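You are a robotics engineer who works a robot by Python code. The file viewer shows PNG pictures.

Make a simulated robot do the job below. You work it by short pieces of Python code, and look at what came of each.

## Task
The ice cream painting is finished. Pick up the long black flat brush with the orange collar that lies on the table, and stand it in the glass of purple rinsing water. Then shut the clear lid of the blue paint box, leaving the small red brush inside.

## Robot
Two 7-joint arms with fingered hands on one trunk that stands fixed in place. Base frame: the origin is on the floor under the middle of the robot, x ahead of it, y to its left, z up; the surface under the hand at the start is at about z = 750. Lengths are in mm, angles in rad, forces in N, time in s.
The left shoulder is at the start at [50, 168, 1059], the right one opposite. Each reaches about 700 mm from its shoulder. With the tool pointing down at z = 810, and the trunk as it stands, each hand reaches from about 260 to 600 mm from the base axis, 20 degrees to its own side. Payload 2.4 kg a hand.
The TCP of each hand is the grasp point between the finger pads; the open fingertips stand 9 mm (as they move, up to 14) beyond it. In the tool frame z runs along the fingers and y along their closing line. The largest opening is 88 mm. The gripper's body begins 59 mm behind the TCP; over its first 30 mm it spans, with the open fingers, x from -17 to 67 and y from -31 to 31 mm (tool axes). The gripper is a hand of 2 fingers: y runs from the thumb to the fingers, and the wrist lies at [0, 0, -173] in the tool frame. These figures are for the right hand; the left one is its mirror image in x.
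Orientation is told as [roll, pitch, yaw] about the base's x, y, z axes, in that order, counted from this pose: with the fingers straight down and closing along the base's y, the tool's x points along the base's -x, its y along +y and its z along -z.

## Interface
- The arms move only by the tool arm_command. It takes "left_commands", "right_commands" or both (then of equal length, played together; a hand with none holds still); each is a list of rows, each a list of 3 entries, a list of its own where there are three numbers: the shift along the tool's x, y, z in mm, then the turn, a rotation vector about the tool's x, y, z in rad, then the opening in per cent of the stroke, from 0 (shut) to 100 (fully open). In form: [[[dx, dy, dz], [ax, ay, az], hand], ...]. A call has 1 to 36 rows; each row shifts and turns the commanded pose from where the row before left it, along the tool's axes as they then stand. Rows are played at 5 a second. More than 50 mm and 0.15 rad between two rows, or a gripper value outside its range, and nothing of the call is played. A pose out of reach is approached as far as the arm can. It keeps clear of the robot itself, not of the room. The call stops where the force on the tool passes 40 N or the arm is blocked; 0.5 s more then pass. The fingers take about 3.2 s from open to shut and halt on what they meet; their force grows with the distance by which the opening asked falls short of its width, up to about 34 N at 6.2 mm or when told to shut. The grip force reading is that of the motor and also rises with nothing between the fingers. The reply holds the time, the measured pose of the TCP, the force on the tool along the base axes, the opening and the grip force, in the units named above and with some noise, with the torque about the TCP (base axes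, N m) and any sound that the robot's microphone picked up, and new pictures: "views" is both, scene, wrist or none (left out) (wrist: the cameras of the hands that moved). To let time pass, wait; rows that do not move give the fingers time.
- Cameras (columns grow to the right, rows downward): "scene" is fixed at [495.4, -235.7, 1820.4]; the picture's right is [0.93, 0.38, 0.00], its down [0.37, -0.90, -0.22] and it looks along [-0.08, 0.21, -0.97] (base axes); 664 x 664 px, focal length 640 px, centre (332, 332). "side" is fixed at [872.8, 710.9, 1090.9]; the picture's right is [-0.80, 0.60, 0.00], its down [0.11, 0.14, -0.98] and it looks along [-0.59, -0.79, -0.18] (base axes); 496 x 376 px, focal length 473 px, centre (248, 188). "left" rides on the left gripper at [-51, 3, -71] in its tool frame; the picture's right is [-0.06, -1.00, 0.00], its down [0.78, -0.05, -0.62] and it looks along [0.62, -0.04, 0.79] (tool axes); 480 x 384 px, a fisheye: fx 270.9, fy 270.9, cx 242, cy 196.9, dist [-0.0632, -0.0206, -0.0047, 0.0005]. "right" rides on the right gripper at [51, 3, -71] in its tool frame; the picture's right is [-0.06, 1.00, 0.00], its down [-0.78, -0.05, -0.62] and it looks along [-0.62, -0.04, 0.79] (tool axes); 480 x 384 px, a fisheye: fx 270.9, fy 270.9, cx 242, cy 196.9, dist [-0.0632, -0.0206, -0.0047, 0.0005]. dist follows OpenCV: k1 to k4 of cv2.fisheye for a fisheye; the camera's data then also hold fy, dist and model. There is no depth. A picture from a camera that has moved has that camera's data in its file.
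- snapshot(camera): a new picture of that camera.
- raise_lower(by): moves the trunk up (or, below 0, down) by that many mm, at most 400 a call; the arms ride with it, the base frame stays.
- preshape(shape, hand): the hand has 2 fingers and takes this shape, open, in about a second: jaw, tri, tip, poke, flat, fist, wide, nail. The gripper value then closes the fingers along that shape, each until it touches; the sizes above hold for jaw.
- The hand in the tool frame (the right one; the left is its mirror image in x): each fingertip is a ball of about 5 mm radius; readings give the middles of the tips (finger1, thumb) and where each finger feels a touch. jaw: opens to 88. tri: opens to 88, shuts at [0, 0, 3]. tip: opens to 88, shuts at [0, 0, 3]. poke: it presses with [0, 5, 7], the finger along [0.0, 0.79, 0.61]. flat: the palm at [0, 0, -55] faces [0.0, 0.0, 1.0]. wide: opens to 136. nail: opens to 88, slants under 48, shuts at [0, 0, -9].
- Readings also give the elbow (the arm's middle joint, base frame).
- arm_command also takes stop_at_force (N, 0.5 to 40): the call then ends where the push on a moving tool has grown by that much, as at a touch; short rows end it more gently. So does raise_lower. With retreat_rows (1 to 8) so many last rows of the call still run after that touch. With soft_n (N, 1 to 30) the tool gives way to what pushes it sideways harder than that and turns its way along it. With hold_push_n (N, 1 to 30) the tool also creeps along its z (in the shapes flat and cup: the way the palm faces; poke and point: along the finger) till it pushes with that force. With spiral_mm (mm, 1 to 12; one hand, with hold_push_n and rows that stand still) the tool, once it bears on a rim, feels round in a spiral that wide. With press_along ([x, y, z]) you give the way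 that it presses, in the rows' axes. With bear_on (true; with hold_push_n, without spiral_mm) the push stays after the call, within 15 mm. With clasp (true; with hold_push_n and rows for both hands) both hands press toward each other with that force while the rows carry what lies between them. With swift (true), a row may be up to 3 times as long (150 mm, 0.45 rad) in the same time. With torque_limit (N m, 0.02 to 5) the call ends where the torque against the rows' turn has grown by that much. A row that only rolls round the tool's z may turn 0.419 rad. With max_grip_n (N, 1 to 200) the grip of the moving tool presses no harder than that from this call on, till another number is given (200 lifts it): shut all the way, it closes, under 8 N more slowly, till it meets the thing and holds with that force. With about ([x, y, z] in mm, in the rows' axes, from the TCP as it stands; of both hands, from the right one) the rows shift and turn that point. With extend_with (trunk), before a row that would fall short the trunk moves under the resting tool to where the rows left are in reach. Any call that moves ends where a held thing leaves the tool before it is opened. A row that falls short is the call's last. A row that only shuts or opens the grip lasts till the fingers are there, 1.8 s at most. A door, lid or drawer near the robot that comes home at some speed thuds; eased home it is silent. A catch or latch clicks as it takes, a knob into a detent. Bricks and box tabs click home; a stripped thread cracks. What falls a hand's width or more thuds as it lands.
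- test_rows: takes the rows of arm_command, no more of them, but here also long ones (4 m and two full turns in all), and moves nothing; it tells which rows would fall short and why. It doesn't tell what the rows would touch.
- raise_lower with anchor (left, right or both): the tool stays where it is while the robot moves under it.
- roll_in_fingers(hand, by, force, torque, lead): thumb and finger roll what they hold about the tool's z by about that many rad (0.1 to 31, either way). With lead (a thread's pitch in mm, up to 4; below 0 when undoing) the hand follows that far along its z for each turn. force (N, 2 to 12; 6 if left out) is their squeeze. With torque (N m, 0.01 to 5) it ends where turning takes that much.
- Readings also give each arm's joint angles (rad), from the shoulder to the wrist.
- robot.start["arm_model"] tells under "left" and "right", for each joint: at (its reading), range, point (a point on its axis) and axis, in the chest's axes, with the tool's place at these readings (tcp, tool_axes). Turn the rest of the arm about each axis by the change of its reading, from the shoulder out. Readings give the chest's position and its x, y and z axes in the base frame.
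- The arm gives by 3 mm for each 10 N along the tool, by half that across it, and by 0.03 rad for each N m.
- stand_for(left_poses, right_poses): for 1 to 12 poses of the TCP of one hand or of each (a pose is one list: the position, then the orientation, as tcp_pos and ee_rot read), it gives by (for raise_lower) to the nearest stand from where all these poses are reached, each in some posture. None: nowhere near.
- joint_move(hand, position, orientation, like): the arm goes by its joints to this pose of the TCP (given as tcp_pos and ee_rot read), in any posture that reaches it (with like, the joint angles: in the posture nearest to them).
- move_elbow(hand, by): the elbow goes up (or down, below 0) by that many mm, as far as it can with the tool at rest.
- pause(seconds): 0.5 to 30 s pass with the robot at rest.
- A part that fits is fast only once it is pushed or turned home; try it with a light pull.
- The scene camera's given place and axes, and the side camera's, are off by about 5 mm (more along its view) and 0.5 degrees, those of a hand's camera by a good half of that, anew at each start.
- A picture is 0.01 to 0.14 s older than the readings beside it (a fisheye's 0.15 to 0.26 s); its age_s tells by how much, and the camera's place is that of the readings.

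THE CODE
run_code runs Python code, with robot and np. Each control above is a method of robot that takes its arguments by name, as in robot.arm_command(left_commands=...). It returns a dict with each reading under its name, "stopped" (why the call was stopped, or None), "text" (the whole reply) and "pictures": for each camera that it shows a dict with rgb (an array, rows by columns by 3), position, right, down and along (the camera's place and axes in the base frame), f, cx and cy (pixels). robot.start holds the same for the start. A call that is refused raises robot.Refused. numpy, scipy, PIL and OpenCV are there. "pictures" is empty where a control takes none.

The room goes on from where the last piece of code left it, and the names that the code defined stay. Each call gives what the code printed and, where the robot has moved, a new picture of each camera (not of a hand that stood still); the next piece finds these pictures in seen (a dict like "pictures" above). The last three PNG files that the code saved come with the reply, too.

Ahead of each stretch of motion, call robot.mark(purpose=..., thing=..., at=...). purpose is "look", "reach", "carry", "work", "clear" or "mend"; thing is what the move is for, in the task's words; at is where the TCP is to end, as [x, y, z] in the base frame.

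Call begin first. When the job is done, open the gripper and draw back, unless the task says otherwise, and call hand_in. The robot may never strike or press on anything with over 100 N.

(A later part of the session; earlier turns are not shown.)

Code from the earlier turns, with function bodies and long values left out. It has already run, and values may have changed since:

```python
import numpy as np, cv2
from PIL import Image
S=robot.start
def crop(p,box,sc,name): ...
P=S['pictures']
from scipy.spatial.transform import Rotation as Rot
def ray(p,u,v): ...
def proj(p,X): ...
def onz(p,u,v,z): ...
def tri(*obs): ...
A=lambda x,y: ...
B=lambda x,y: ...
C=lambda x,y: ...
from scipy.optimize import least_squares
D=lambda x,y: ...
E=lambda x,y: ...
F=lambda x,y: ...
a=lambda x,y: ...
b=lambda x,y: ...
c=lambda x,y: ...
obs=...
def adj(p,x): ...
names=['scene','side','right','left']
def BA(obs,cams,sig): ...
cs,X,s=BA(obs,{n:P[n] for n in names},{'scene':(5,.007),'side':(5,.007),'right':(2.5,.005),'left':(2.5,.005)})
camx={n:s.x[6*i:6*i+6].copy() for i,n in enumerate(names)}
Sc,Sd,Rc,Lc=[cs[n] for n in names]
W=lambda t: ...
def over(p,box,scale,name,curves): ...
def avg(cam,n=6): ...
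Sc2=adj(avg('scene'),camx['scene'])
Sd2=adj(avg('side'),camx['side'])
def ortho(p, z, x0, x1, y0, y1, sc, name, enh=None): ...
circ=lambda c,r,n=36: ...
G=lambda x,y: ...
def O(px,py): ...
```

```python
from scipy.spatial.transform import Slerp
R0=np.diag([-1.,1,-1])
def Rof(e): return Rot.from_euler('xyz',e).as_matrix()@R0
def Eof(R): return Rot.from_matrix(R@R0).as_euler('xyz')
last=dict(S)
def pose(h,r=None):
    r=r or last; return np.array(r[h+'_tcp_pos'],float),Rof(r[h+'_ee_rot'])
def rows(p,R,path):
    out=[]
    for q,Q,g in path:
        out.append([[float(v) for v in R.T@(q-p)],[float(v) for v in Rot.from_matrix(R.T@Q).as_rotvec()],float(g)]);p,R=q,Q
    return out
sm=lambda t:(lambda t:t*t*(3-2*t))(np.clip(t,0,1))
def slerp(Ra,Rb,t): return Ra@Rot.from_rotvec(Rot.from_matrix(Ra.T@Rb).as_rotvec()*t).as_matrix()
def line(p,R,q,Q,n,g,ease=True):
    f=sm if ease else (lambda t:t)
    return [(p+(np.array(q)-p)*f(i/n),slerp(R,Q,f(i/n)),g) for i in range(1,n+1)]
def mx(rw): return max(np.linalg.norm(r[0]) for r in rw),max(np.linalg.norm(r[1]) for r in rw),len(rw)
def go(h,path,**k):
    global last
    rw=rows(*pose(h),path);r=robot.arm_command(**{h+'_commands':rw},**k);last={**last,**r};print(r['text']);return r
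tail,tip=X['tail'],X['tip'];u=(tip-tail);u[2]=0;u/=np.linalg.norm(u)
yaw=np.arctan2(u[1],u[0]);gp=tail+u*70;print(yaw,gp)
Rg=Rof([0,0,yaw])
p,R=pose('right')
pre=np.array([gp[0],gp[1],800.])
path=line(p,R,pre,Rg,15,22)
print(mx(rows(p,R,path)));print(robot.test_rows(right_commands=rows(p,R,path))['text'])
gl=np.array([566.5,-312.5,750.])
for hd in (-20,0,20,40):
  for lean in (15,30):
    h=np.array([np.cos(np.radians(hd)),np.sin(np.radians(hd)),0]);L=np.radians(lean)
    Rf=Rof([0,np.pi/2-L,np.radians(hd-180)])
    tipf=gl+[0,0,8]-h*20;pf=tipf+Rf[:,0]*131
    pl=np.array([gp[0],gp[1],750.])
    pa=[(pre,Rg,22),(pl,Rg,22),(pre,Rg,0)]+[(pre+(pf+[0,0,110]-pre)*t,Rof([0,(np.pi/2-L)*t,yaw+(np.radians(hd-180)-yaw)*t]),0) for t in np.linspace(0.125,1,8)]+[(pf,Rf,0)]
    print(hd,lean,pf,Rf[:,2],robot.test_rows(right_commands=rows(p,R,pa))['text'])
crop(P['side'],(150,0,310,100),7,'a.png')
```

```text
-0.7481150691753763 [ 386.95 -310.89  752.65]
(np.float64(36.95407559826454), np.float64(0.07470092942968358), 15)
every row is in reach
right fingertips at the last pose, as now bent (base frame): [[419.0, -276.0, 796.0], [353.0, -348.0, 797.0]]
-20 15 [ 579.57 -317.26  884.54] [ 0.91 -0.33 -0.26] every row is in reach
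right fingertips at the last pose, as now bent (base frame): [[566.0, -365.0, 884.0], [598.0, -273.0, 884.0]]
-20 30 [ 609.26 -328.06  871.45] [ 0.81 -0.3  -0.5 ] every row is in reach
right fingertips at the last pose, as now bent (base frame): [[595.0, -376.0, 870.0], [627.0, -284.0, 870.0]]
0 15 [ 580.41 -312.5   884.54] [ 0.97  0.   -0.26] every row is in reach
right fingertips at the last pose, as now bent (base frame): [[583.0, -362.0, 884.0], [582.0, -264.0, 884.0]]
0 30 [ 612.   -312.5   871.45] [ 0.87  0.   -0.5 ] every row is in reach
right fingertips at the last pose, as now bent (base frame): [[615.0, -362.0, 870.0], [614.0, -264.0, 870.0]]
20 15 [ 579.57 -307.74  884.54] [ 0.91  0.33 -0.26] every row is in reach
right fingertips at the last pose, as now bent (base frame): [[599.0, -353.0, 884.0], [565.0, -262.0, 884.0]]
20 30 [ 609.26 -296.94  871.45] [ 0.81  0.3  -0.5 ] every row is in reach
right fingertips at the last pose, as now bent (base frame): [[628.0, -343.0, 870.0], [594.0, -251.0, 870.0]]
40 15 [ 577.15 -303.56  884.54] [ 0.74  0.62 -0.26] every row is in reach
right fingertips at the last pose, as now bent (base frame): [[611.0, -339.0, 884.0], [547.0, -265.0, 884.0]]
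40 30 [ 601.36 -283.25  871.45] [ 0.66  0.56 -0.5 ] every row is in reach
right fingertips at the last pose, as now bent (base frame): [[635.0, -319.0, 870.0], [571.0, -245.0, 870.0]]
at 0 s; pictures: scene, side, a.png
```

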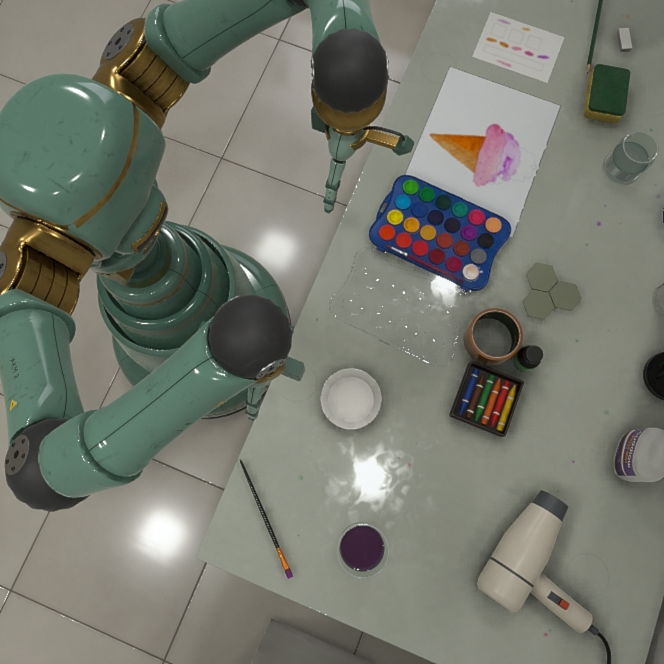

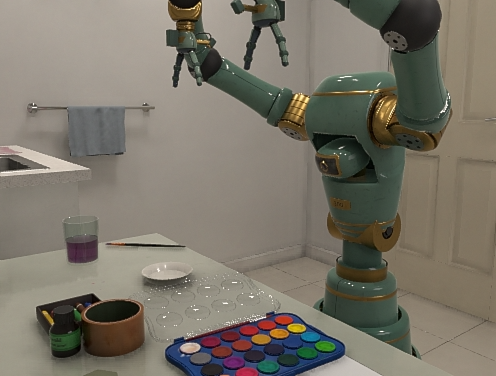

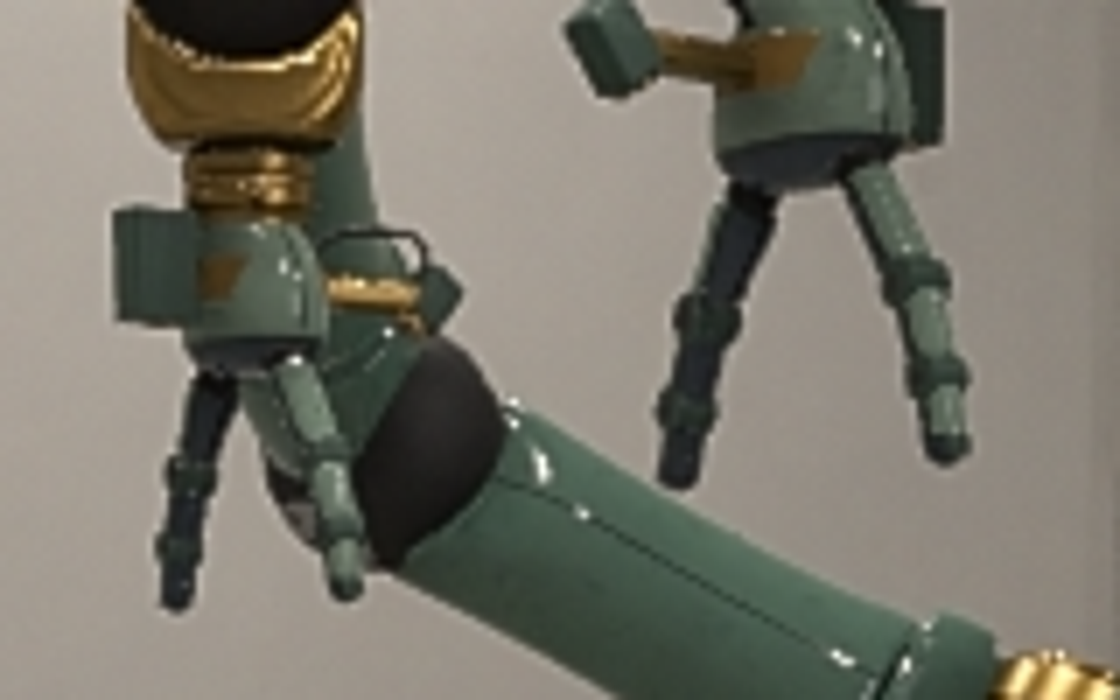

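```python
gp=tail+u*74;pre=np.array([gp[0],gp[1],790.])
robot.mark(purpose='reach',thing='long black flat brush',at=[float(gp[0]),float(gp[1]),750.])
r=robot.preshape(shape='nail',hand='right');last={**last,**r}
p,R=pose('right')
r=go('right',line(p,R,pre,Rg,16,21),views='both')
crop(r['pictures']['right'],(120,60,360,320),4,'a.png')
```

```text
time_s: 4.6
left_tcp_pos: [370.9, 85.4, 1157.0]
left_ee_rot: [0.003, 0.003, 0.0]
left_wrist_force: [-0.1, 0.2, -0.3]
left_moment: [-0.01, -0.01, 0.0]
left_gripper_width: 88.0
left_grip_force: 0.0
left_shape: jaw
left_fingertips: [[-0.4, 49.5, 3.8], [0.1, -50.1, 3.0]]
left_joint angles: [2.34, 0.494, -1.471, 1.443, -1.011, 2.012, -0.463]
left_elbow: [251.5, 271.9, 1212.8]
right_tcp_pos: [389.6, -316.7, 789.9]
right_ee_rot: [-0.001, -0.001, -0.744]
right_wrist_force: [-0.3, -0.3, -0.3]
right_moment: [-0.04, 0.02, 0.0]
right_gripper_width: 17.5
right_grip_force: 0.1
right_shape: nail
right_fingertips: [[0.0, 14.5, -9.1], [0.8, -15.0, -8.7]]
right_joint angles: [1.803, 1.194, -2.058, 1.735, 1.543, -1.185, -0.288]
right_elbow: [171.8, -411.6, 1055.5]
right joints allow a turn about the tool's z of: [3.142, -2.618]
trunk travel left (down, up): [-290.0, 560.0]
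chest position: [34.9, -2.4, 1059.8]
chest axes: [[0.9922, 0.0001, -0.1247], [0.0, 1.0, 0.0009], [0.1247, -0.0009, 0.9922]]
at 5 s; pictures: scene, right, side, a.png
```

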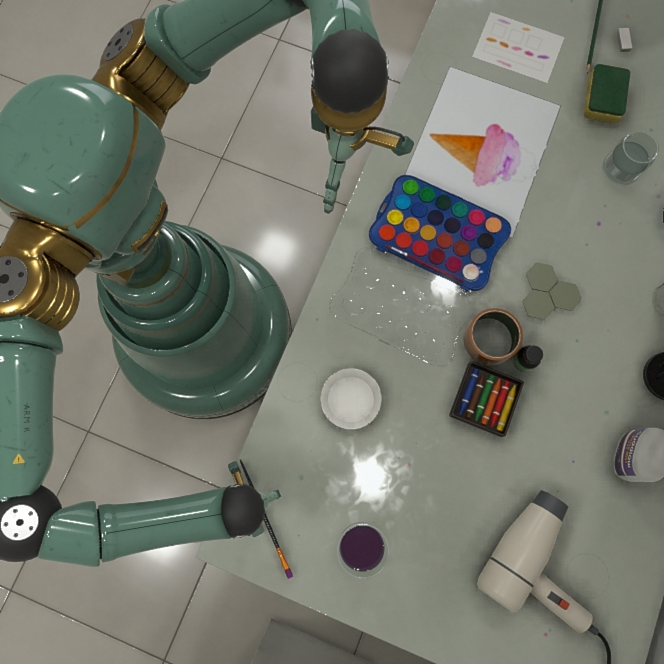

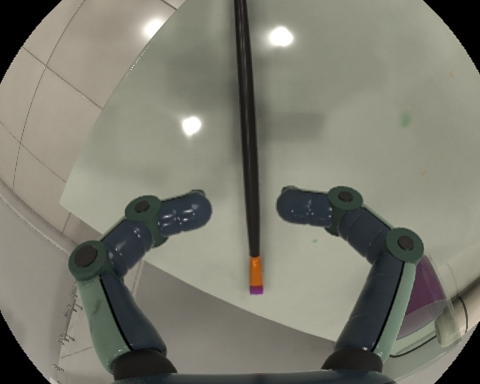

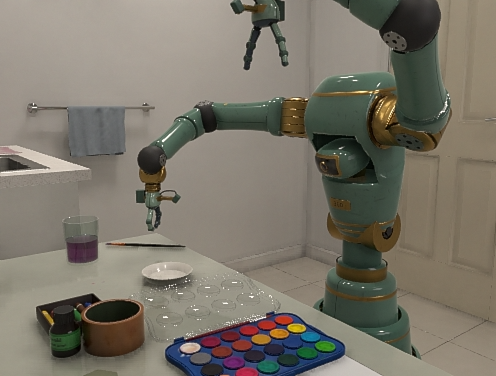

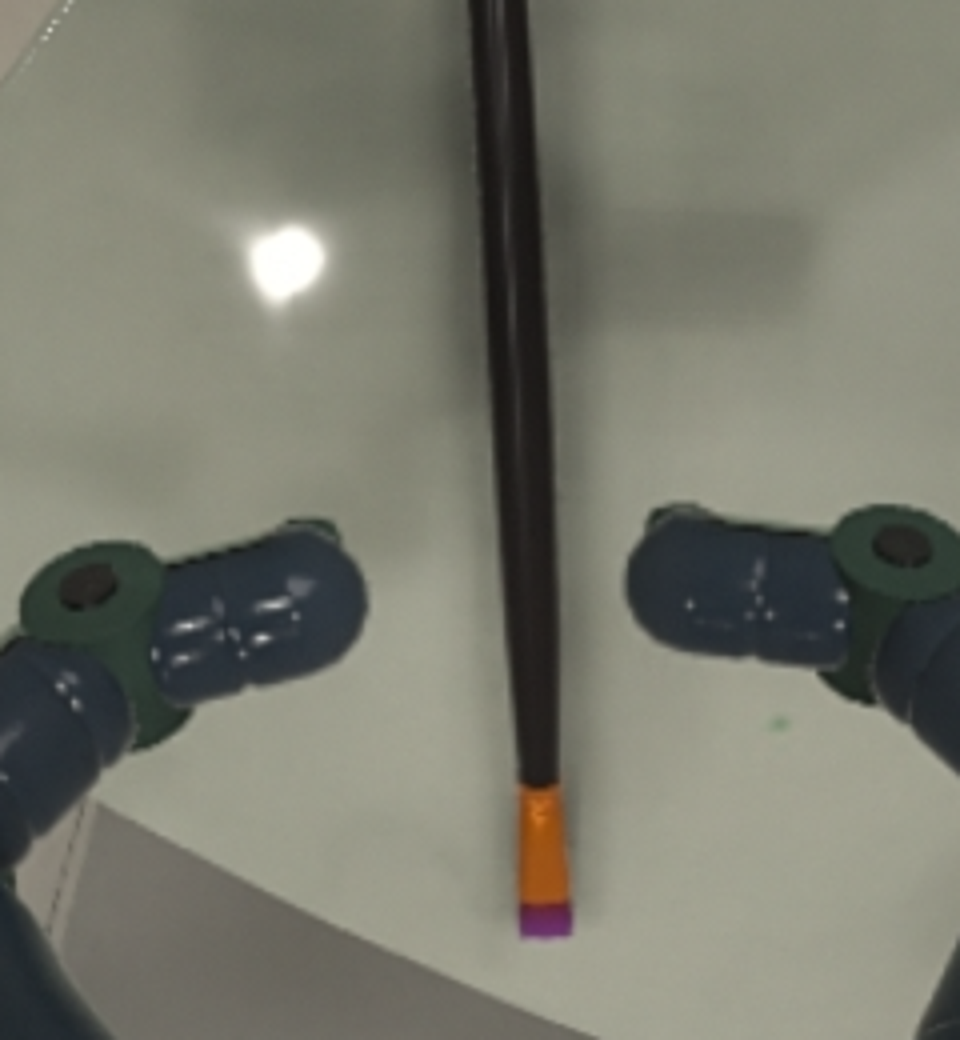

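```python
r=robot.snapshot(camera='right');w=r['pictures']['right'];print(r['text'])
p,R=pose('right')
g=w['rgb'].astype(float).mean(2)
for v in (10,60,100,130,160,200,250):
    seg=g[v,225:270];ii=np.where(seg<75)[0];l,rr=225+ii[0],225+ii[-1]+1
    a1,a2=onz(w,l,v+.5,753.5),onz(w,rr,v+.5,753.5)
    print(v,(a1+a2)/2,R.T@((a1+a2)/2-p),np.linalg.norm(a1-a2))
print(proj(w,[p+R@np.array(t) for t in last['right_fingertips']]))
print(onz(w,120+546/4,60+937/4,753),onz(w,120+538/4,60+786/4,753.5),onz(w,405.5,119.5,750))
print(tri((w,405.5,119.5),W(a(405,238)),W(D(485,374))))
```

```text
taken
10 [ 350.68 -276.93  753.5 ] [55.61  2.94 36.34] 4.911744338420185
60 [ 366.91 -291.67  753.5 ] [33.68  3.09 36.36] 5.856762290900968
100 [ 379.76 -303.55  753.5 ] [16.18  3.05 36.38] 6.565325281503092
130 [ 390.06 -312.92  753.5 ] [ 2.26  3.13 36.39] 6.904864281999348
160 [ 401.21 -323.29  753.5 ] [-12.97   3.05  36.41] 6.890906764580587
200 [ 418.41 -339.54  753.5 ] [-36.63   2.74  36.43] 7.1465979545756895
250 [ 447.61 -365.98  753.5 ] [-76.02   3.06  36.47] 6.108261344516165
[[290.73 199.4 ]
 [191.82 201.26]]
[ 486.92 -402.52  753.  ] [ 451.58 -370.3   753.5 ] [ 440.09 -250.36  750.  ]
(array([ 438.05, -252.05,  752.9 ]), [0.9, 0.9, 0.6])
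at 5 s; pictures: none, as the robot has not moved
```

```python
p,R=pose('right');q=p+R[:,1]*2.2;q[2]=753
robot.mark(purpose='reach',thing='long black flat brush',at=[float(q[0]),float(q[1]),748.])
r=go('right',line(p,R,q,Rg,4,21),stop_at_force=4)
if not r['stopped']:
    r=robot.arm_command(right_commands=[[[0,0,0],[0,0,0],21]]*4,hold_push_n=3,views='wrist');last={**last,**r};print(r['text'])
```

```text
time_s: 7.1
left_tcp_pos: [370.9, 85.5, 1157.0]
left_ee_rot: [0.003, 0.003, 0.0]
left_wrist_force: [-0.1, -0.1, -0.8]
left_moment: [0.0, 0.02, 0.02]
left_gripper_width: 88.0
left_grip_force: 0.1
left_shape: jaw
left_fingertips: [[-0.4, 49.5, 3.8], [0.1, -50.1, 3.0]]
left_joint angles: [2.34, 0.494, -1.471, 1.445, -1.011, 2.012, -0.463]
left_elbow: [251.5, 271.9, 1212.8]
right_tcp_pos: [392.4, -314.2, 752.4]
right_ee_rot: [-0.003, 0.0, -0.755]
right_wrist_force: [0.6, 0.0, 0.6]
right_moment: [0.03, 0.0, 0.01]
right_gripper_width: 17.5
right_grip_force: 0.1
right_shape: nail
right_fingertips: [[0.0, 14.5, -9.1], [0.8, -15.0, -8.7]]
right_joint angles: [1.702, 1.138, -2.066, 1.67, 1.518, -1.086, -0.274]
right_elbow: [188.1, -403.4, 1045.0]
right joints allow a turn about the tool's z of: [3.142, -2.618]
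trunk travel left (down, up): [-290.0, 560.0]
chest position: [34.9, -2.4, 1059.8]
chest axes: [[0.9922, 0.0001, -0.1247], [0.0, 1.0, 0.0009], [0.1247, -0.0009, 0.9922]]
time_s: 8.3
left_tcp_pos: [370.9, 85.5, 1156.9]
left_ee_rot: [0.003, 0.003, 0.0]
left_wrist_force: [-0.1, -0.1, -0.3]
left_mean force: [0.08, 0.03, -0.18]
left_moment: [-0.04, -0.02, 0.02]
left_gripper_width: 88.0
left_grip_force: 0.1
left_shape: jaw
left_fingertips: [[-0.4, 49.5, 3.8], [0.1, -50.1, 3.0]]
left_joint angles: [2.34, 0.494, -1.471, 1.445, -1.011, 2.012, -0.463]
left_elbow: [251.5, 271.9, 1212.8]
right_tcp_pos: [391.1, -315.4, 749.9]
right_ee_rot: [-0.003, 0.0, -0.755]
right_wrist_force: [0.2, 0.1, -0.1]
right_mean force: [0.24, 0.38, -0.12]
right_moment: [0.01, -0.02, -0.01]
right_gripper_width: 17.5
right_grip_force: 0.1
right_shape: nail
right_fingertips: [[0.0, 14.5, -9.1], [0.8, -15.0, -8.7]]
right_joint angles: [1.688, 1.133, -2.066, 1.66, 1.517, -1.073, -0.276]
right_elbow: [186.7, -400.7, 1045.3]
right joints allow a turn about the tool's z of: [3.142, -2.618]
trunk travel left (down, up): [-290.0, 560.0]
chest position: [35.0, -2.4, 1059.8]
chest axes: [[0.9922, 0.0001, -0.1248], [0.0, 1.0, 0.0009], [0.1248, -0.0009, 0.9922]]
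at 8 s; pictures: scene, right, side
```

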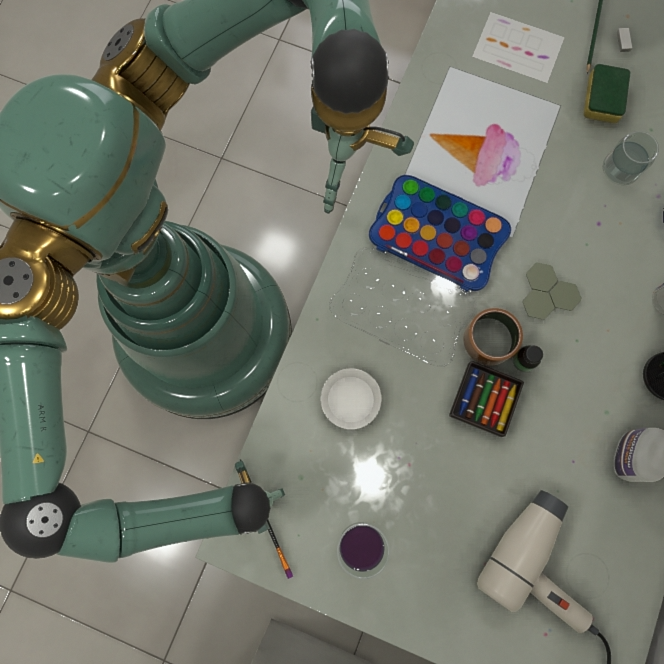

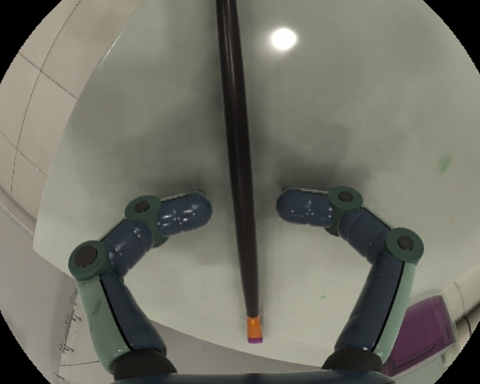

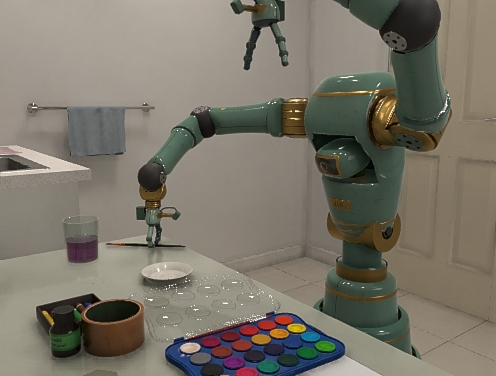

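```python
def show(r,h):
    global last
    last={**last,**r};print('\n'.join(l for l in r['text'].split('\n') if not l.startswith(('left' if h=='right' else 'right','chest','trunk'))))
def go(h,path,**k):
    r=robot.arm_command(**{h+'_commands':rows(*pose(h),path)},**k);show(r,h);return r
Z=lambda g,n=1:[[[0,0,0],[0,0,0],g]]*n
r=robot.arm_command(right_commands=Z(21,7),hold_push_n=3);show(r,'right')
```

```text
time_s: 10.0
right_tcp_pos: [391.4, -314.2, 745.6]
right_ee_rot: [-0.003, 0.0, -0.755]
right_wrist_force: [0.5, -1.0, 2.6]
right_mean force: [-0.03, -0.38, 1.56]
right_moment: [0.03, 0.01, -0.01]
right_gripper_width: 18.4
right_grip_force: 0.0
right_shape: nail
right_fingertips: [[0.0, 14.5, -9.1], [0.8, -15.0, -8.7]]
right_touch: [[0.3, 14.2, -4.4], [0.4, -13.7, -4.0]]
right_joint angles: [1.679, 1.129, -2.066, 1.655, 1.513, -1.066, -0.274]
right_elbow: [187.7, -403.4, 1040.8]
right joints allow a turn about the tool's z of: [3.142, -2.618]
at 10 s; pictures: scene, right, side
```

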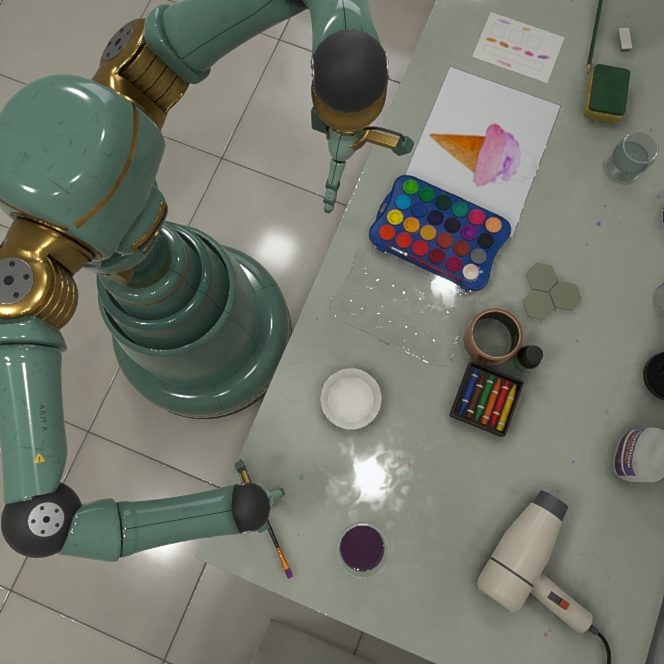

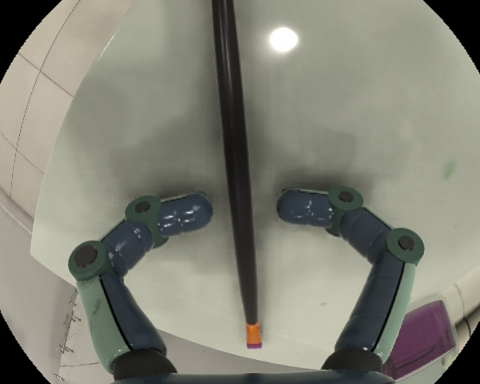

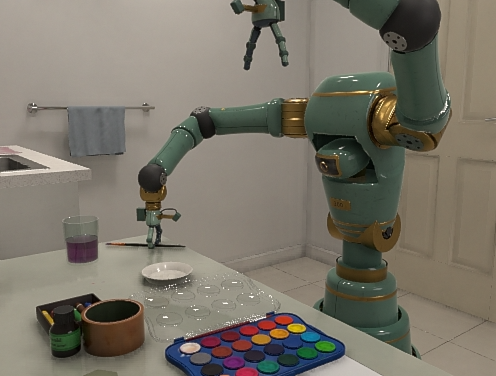

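```python
r=robot.arm_command(right_commands=Z(0,3),hold_push_n=3,max_grip_n=5,views='wrist');show(r,'right')
crop(r['pictures']['right'],(140,120,340,300),4,'a.png')
```

```text
time_s: 11.6
right_tcp_pos: [389.6, -314.2, 745.3]
right_ee_rot: [-0.001, 0.0, -0.755]
right_wrist_force: [0.7, -0.1, 3.2]
right_mean force: [0.04, 0.17, 2.02]
right_moment: [0.0, 0.0, -0.01]
right_gripper_width: 4.8
right_grip_force: 4.8
right_shape: nail
right_fingertips: [[-0.2, 6.1, -10.0], [-0.4, -8.0, -9.6]]
right_touch: [[-0.3, 3.8, -8.1], [-0.5, -5.4, -8.2]]
right_joint angles: [1.677, 1.129, -2.066, 1.655, 1.513, -1.063, -0.274]
right_elbow: [187.7, -403.4, 1040.8]
right joints allow a turn about the tool's z of: [3.142, -2.618]
at 12 s; pictures: scene, right, side, a.png
```

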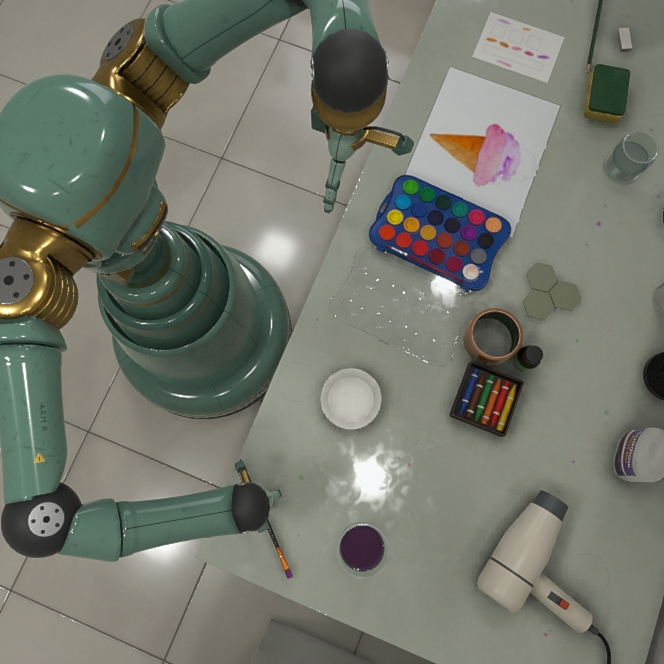

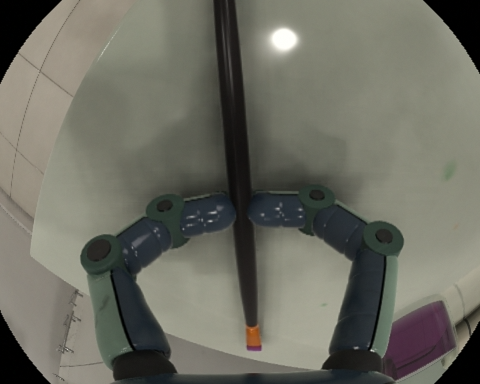

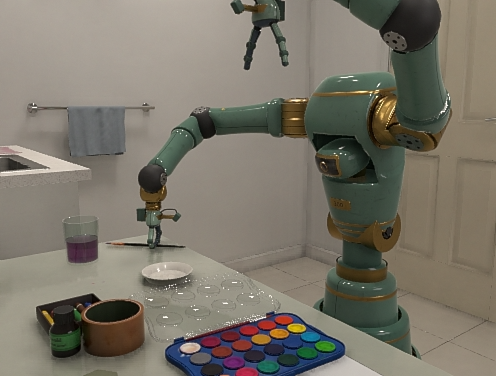

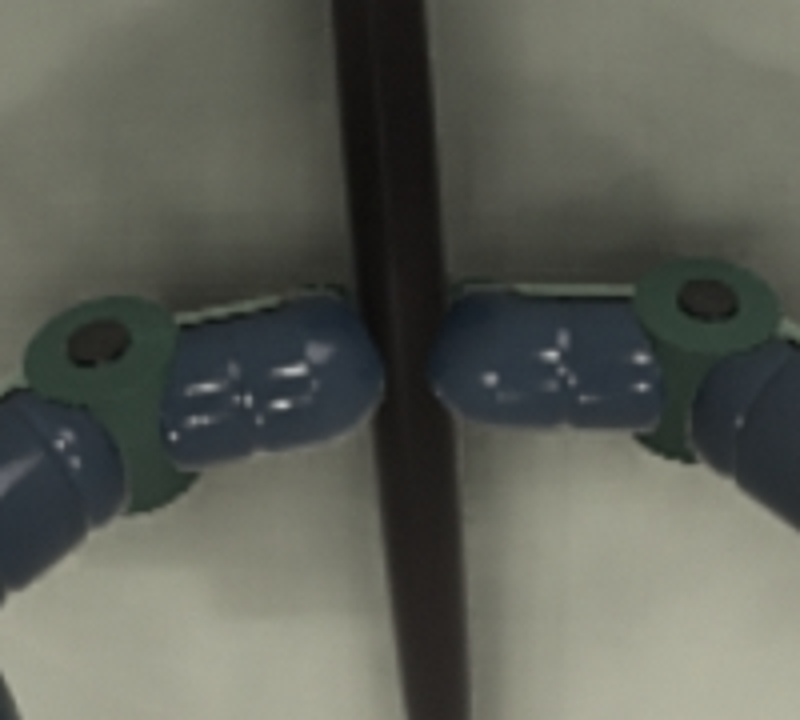

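```python
p,R=pose('right');pg,Rgg=p.copy(),R.copy()
robot.mark(purpose='carry',thing='long black flat brush',at=[float(p[0]),float(p[1]),float(p[2]+56)])
r=robot.arm_command(right_commands=[[[0,0,-8],[0,0,0],0]]*7,views='both');show(r,'right')
crop(r['pictures']['side'],(50,150,230,280),6,'a.png')
```

```text
time_s: 13.4
right_tcp_pos: [390.1, -314.2, 800.7]
right_ee_rot: [-0.004, 0.0, -0.751]
right_wrist_force: [0.1, 1.0, 0.0]
right_moment: [-0.02, -0.01, 0.03]
right_gripper_width: 2.7
right_grip_force: 4.7
right_shape: nail
right_fingertips: [[-0.3, 6.1, -9.7], [-0.4, -8.0, -9.6]]
right_touch: [[-1.6, 2.2, -6.4], [-0.4, -4.2, -6.8]]
right_joint angles: [1.792, 1.203, -2.002, 1.749, 1.543, -1.232, -0.274]
right_elbow: [173.5, -412.4, 1062.6]
right joints allow a turn about the tool's z of: [3.142, -2.618]
Traceback (most recent call last):
  File "code12", line 5, in <module>
    crop(r['pictures']['side'],(50,150,230,280),6,'a.png')
         ~~~~~~~~~~~~~^^^^^^^^
KeyError: 'side'
at 13 s; pictures: scene, right, side
```

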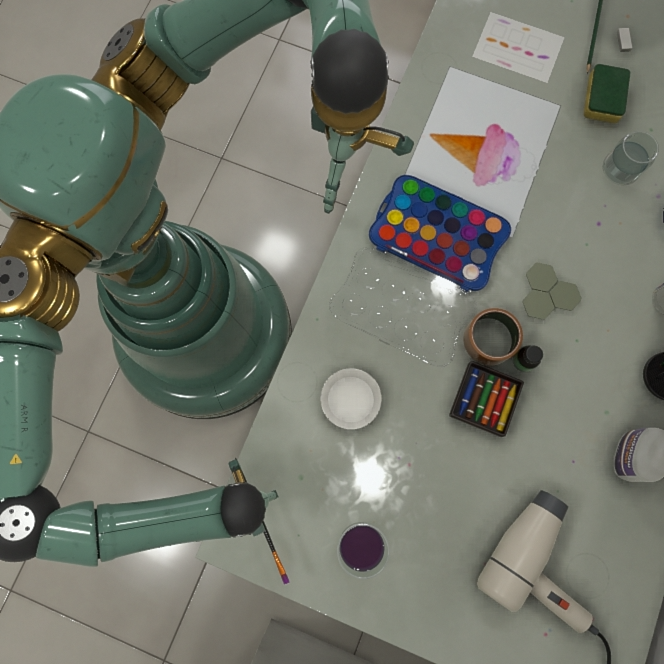

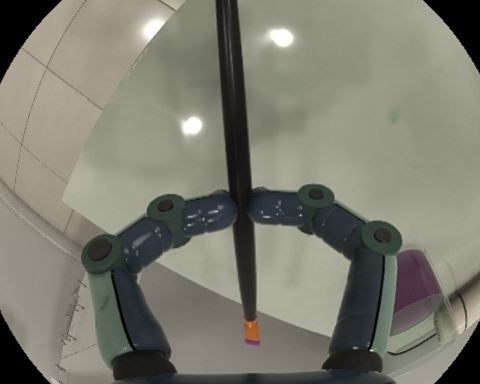

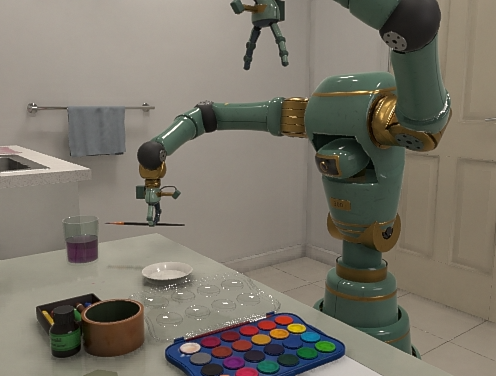

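```python
p,R=pose('right')
s1,s2,s3=adj(seen['scene'],camx['scene']),adj(seen['side'],camx['side']),seen['right']
T,e=tri((s1,286.2,582.5),(s2,104.5,223.5),(s3,252.5,346));print(T,e,R.T@(T-p))
tipT=np.array([-127.,-1.5,-3.])
hd=np.radians(35);h=np.array([np.cos(hd),np.sin(hd),0]);L=np.radians(28)
ef=np.array([0,np.pi/2-L,hd-np.pi]);Rf=Rof(ef)
pf=np.array([gl[0],gl[1],868])-Rf@tipT;print(pf)
e0=np.array(last['right_ee_rot']);n=24;path=[]
for i in range(1,n+1):
    t=i/n;q=p+(pf-p)*sm(t);q[2]=p[2]+(pf[2]-p[2])*sm(t/0.75)
    path.append((q,Rof(e0+(ef-e0)*sm(t)),0))
for q,Q,_ in path[::2]:
    t=q+Q@tipT;print(q,t,np.linalg.norm(t[:2]-gl[:2]).round())
print(mx(rows(p,R,path)));print(robot.test_rows(right_commands=rows(p,R,path))['text'])
```

```text
[ 481.59 -401.52  807.07] [1.9, 2.5, 2.4] [-126.46   -1.43   -6.36]
[ 618.37 -278.01  978.73]
[ 391.26 -314.02  802.29] [ 482.29 -402.6   804.6 ] 123.0
[ 399.91 -312.65  813.89] [ 484.76 -407.15  810.99] 125.0
[ 415.69 -310.14  834.28] [ 487.97 -413.89  821.89] 128.0
[ 437.03 -306.76  860.53] [ 490.3  -419.34  835.44] 131.0
[ 462.33 -302.75  889.71] [ 491.51 -419.81  849.9 ] 131.0
[ 490.   -298.36  918.9 ] [ 493.19 -412.72  863.65] 124.0
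[ 518.47 -293.85  945.15] [ 497.93 -397.77  875.01] 109.0
[ 546.14 -289.46  965.54] [ 507.73 -377.27  882.15] 87.0
[ 571.44 -285.45  977.14] [ 522.53 -355.19  882.88] 61.0
[ 592.78 -282.07  978.73] [ 539.85 -335.54  876.35] 35.0
[ 608.56 -279.57  978.73] [ 555.55 -321.14  871.01] 14.0
[ 617.21 -278.19  978.73] [ 565.16 -313.5   868.34] 2.0
(np.float64(20.237271127146915), np.float64(0.12997660177916986), 24)
every row is in reach
right fingertips at the last pose, as now bent (base frame): [[615.0, -288.0, 984.0], [606.0, -277.0, 984.0]]
at 13 s; pictures: scene, side
```

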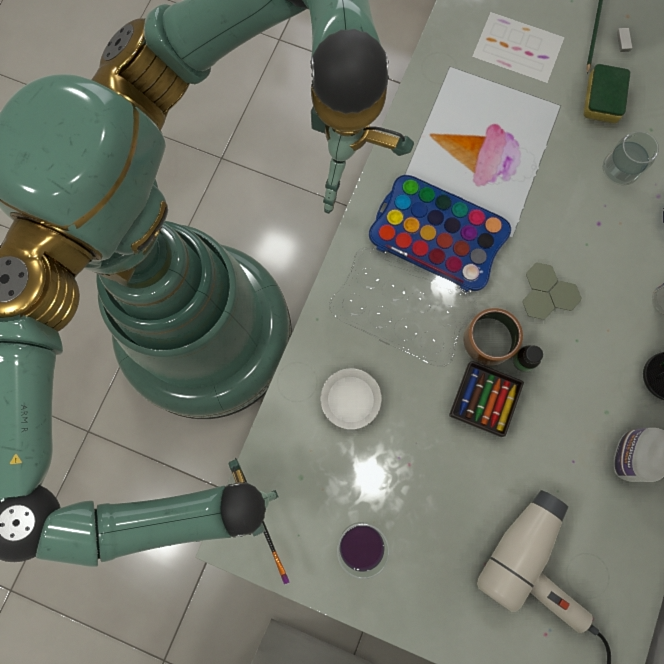

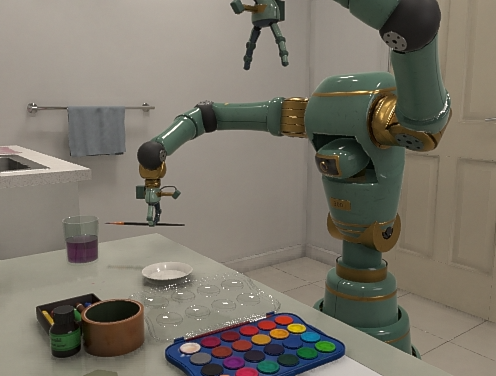

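```python
robot.mark(purpose='carry',thing='long black flat brush',at=[float(v) for v in pf])
r=go('right',path)
```

```text
time_s: 19.1
right_tcp_pos: [618.4, -279.5, 980.5]
right_ee_rot: [0.003, 1.086, -2.532]
right_wrist_force: [-1.1, 0.9, -0.5]
right_moment: [-0.02, 0.02, 0.01]
right_gripper_width: 2.7
right_grip_force: 4.8
right_shape: nail
right_fingertips: [[0.3, 5.0, -9.4], [-0.1, -7.5, -9.0]]
right_touch: [[-1.2, 3.0, -5.9], [-1.1, -3.8, -7.4]]
right_joint angles: [1.758, 0.909, -1.672, 1.014, 2.395, -0.668, 0.67]
right_elbow: [237.8, -364.8, 1068.0]
right joints allow a turn about the tool's z of: [2.443, -3.84]
at 19 s; pictures: scene, right, side
```

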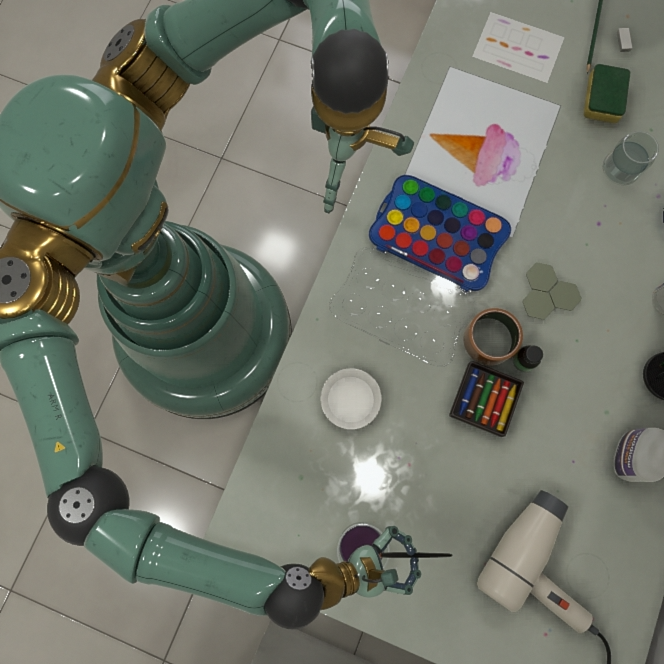

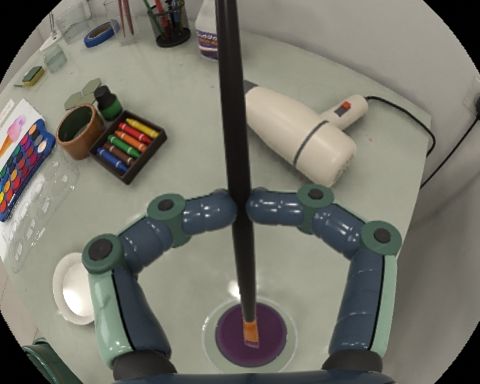

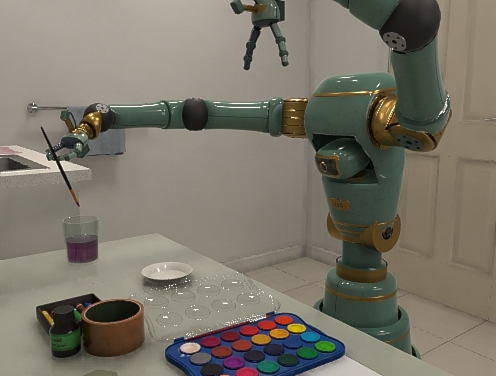

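```python
p,R=pose('right')
s1,s2,s3=adj(seen['scene'],camx['scene']),adj(seen['side'],camx['side']),seen['right']
wl1=s3
T,e=tri((s2,78.5,206.5),(s3,252.5,346.5));print(T,e,R.T@(T-p))
T2,e=tri((s2,41,126),(s1,452,555));print(T2,e,R.T@(T2-p),np.linalg.norm(T-T2))
cv=[circ([*gl[:2],844],37.3),circ([*gl[:2],757],30),[p+R@tipT]]
over(s2,(40,170,130,275),9,'a.png',cv)
over(s3,(190,280,310,384),8,'b.png',cv)
crop(s3,(0,100,120,300),6,'c.png')
```

```text
[ 565.53 -316.96  873.69] [2.4, 2.4] [-124.69    0.47   -7.55]
[ 645.83 -261.32 1052.1 ] [0.4, 0.4] [78.68  0.81 -4.26] 203.4039076363347
at 19 s; pictures: a.png, b.png, c.png
```

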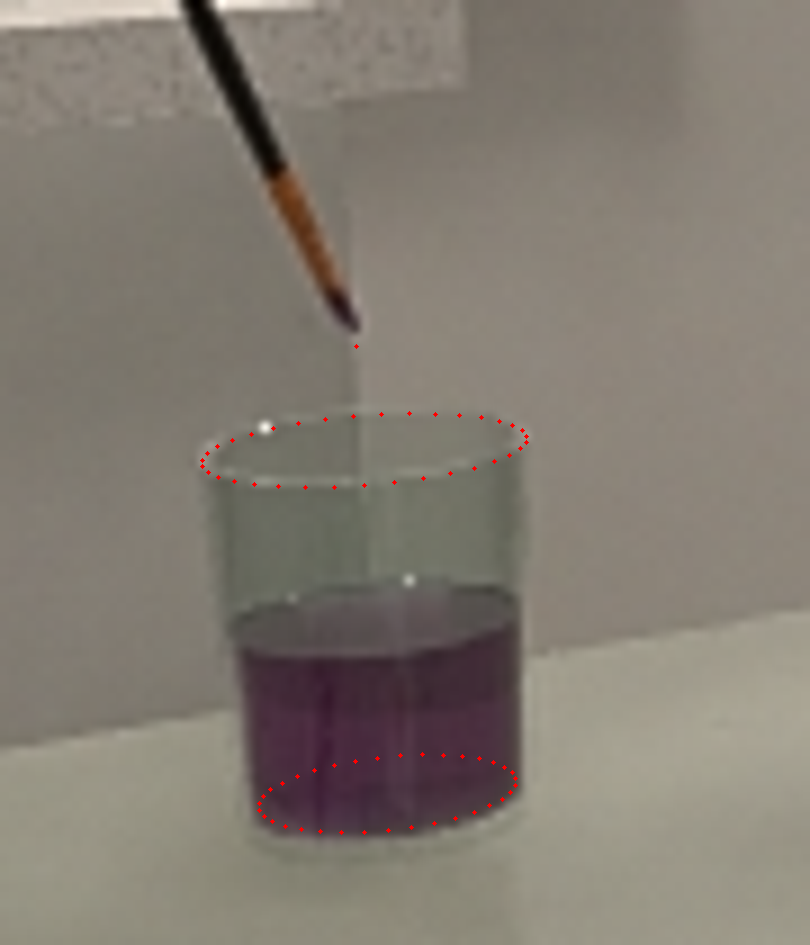

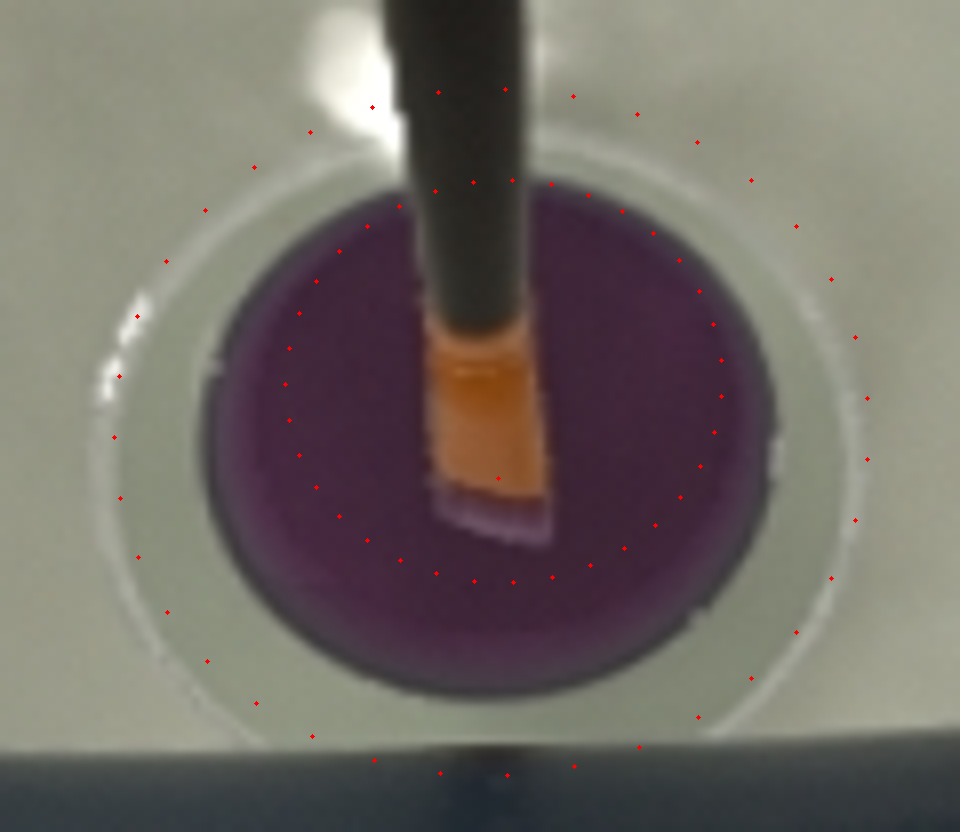

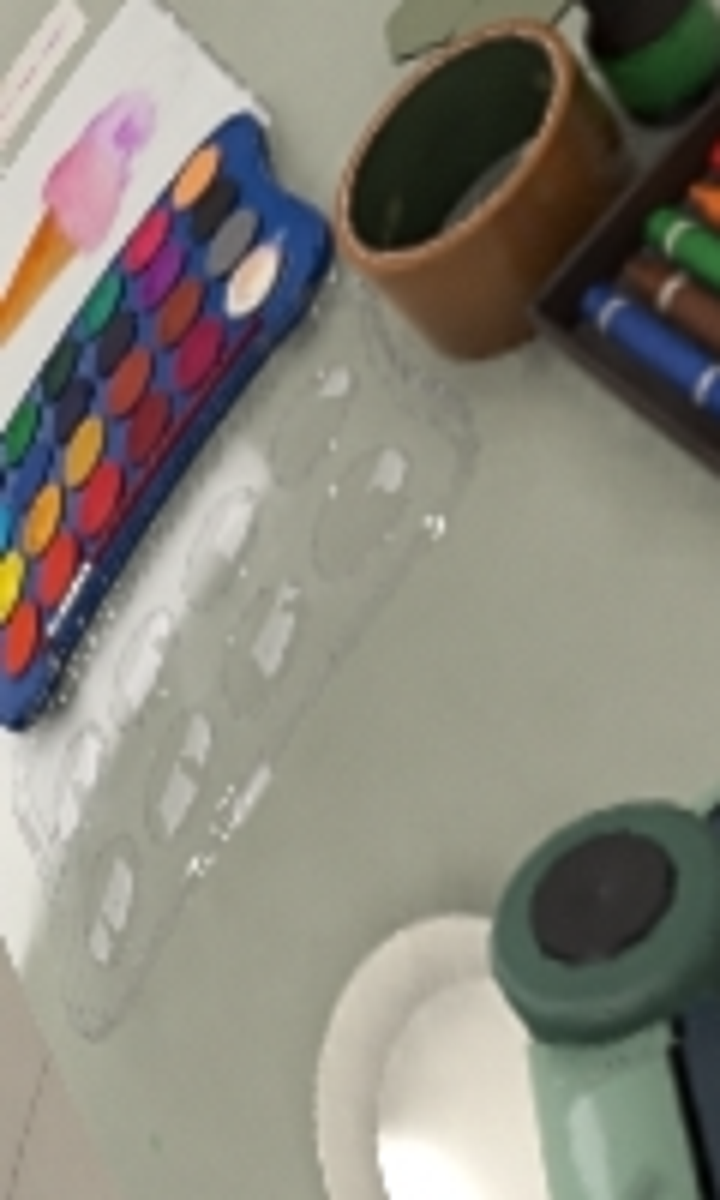

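```python
tipT=np.array([-126.,-1.,-4.5])
p,R=pose('right')
q1=np.array([gl[0],gl[1],772])-h*19-Rf@tipT
q2=np.array([gl[0],gl[1],757])-h*22-Rf@tipT
robot.mark(purpose='carry',thing='long black flat brush',at=[float(v) for v in q2])
r=go('right',line(p,R,q1,Rf,9,0))
p,R=pose('right')
r=go('right',line(p,R,q2,Rf,4,0,False),stop_at_force=2);print(q2)
```

```text
time_s: 21.2
right_tcp_pos: [603.3, -286.3, 880.5]
right_ee_rot: [0.004, 1.086, -2.53]
right_wrist_force: [0.4, 0.2, 0.9]
right_moment: [0.01, -0.01, -0.01]
right_gripper_width: 2.7
right_grip_force: 4.9
right_shape: nail
right_fingertips: [[0.3, 5.0, -9.4], [-0.1, -7.5, -9.0]]
right_touch: [[-1.8, 2.5, -5.4], [-1.4, -4.1, -7.2]]
right_joint angles: [1.443, 0.937, -1.511, 1.031, 2.477, -0.559, 0.429]
right_elbow: [225.7, -369.3, 1012.3]
right joints allow a turn about the tool's z of: [2.793, -3.665]
time_s: 22.4
right_tcp_pos: [599.1, -290.2, 866.2]
right_ee_rot: [-0.005, 1.077, -2.527]
right_wrist_force: [0.0, 0.0, -0.2]
right_moment: [-0.01, 0.01, -0.02]
right_gripper_width: 2.7
right_grip_force: 5.1
right_shape: nail
right_fingertips: [[0.3, 5.0, -9.4], [-0.1, -7.5, -9.0]]
right_touch: [[-1.1, 2.3, -5.9], [-1.3, -3.7, -7.1]]
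right_joint angles: [1.398, 0.925, -1.478, 0.997, 2.496, -0.581, 0.379]
right_elbow: [226.7, -363.9, 1009.3]
right joints allow a turn about the tool's z of: [2.793, -3.491]
[ 600.76 -289.73  866.14]
at 22 s; pictures: scene, right, side
```

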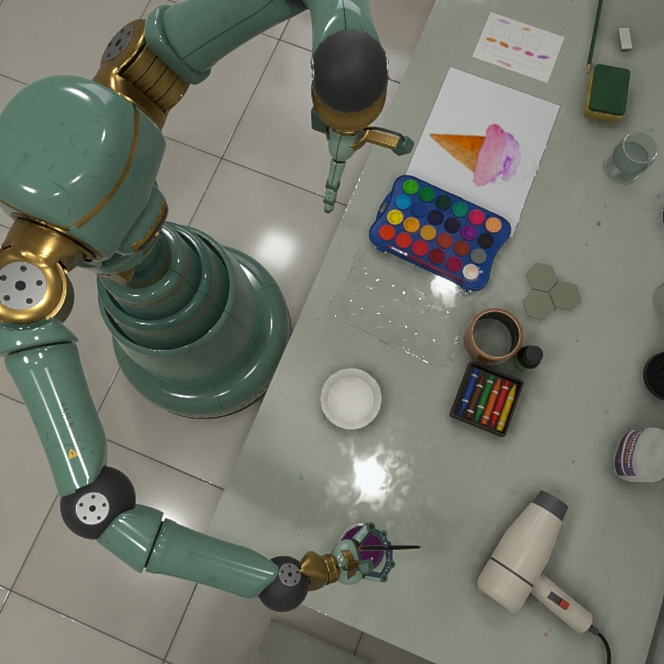

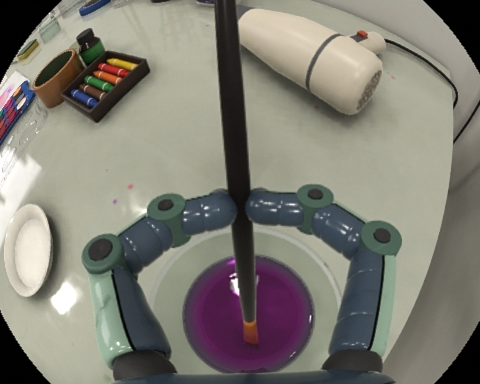

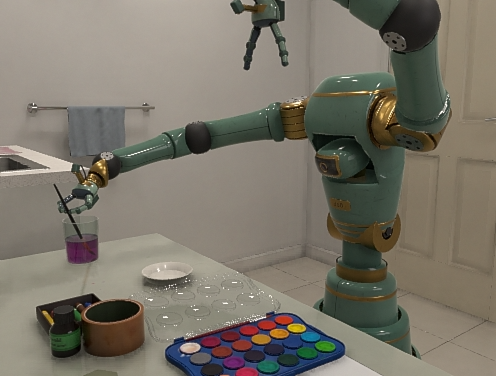

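```python
p,R=pose('right');print(p+R@tipT)
s2=adj(avg('side',4),camx['side'])
s2['rgb']=np.clip(s2['rgb'].astype(float)*1.6,0,255).astype('u1')
over(s2,(40,170,130,275),9,'a.png',[[p+R@tipT]])
```

```text
[ 546.5  -326.13  757.39]
at 22 s; pictures: a.png
```

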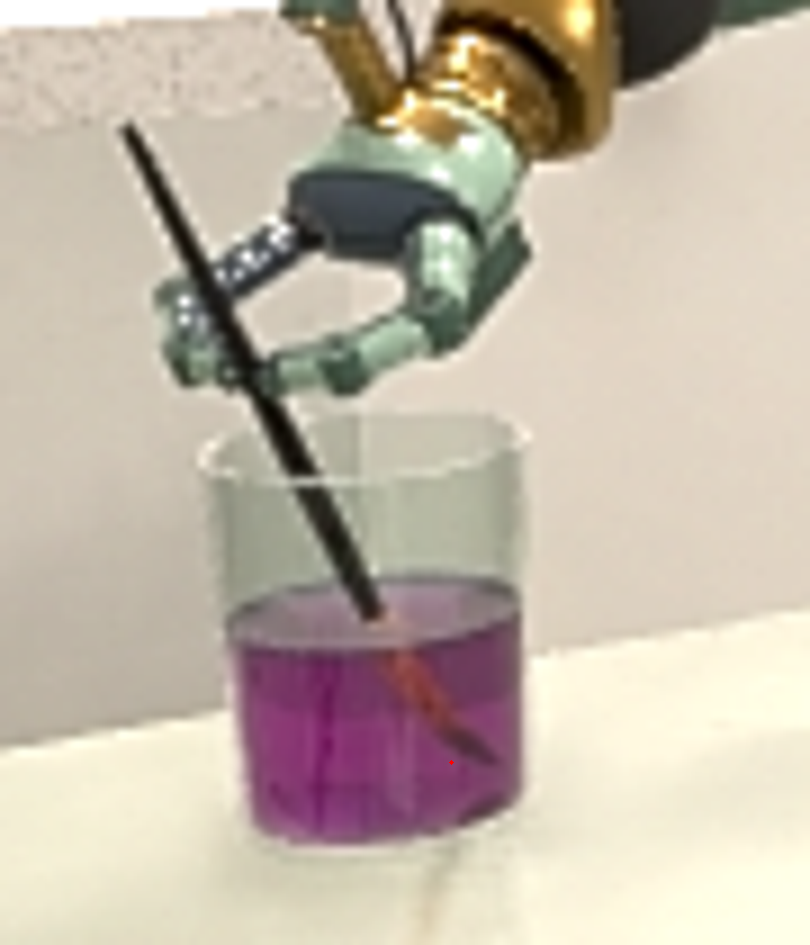

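```python
p,R=pose('right');q=p-R[:,2]*110+np.array([0,0,25])
robot.mark(purpose='clear',thing='long black flat brush',at=[float(v) for v in q])
path=[(p,R,40)]*3+line(p,R,q,R,8,40)
r=go('right',path)
```

```text
time_s: 26.0
right_tcp_pos: [519.9, -346.4, 942.1]
right_ee_rot: [-0.005, 1.077, -2.527]
right_wrist_force: [0.1, -0.3, 0.9]
right_moment: [0.03, 0.04, 0.02]
right_gripper_width: 32.6
right_grip_force: 0.1
right_shape: nail
right_fingertips: [[0.0, 23.2, -8.7], [0.8, -23.6, -8.9]]
right_joint angles: [1.536, 1.319, -1.484, 1.386, 2.381, -0.674, 0.572]
right_elbow: [143.0, -424.3, 1047.4]
right joints allow a turn about the tool's z of: [2.618, -3.665]
at 26 s; pictures: scene, right, side
```

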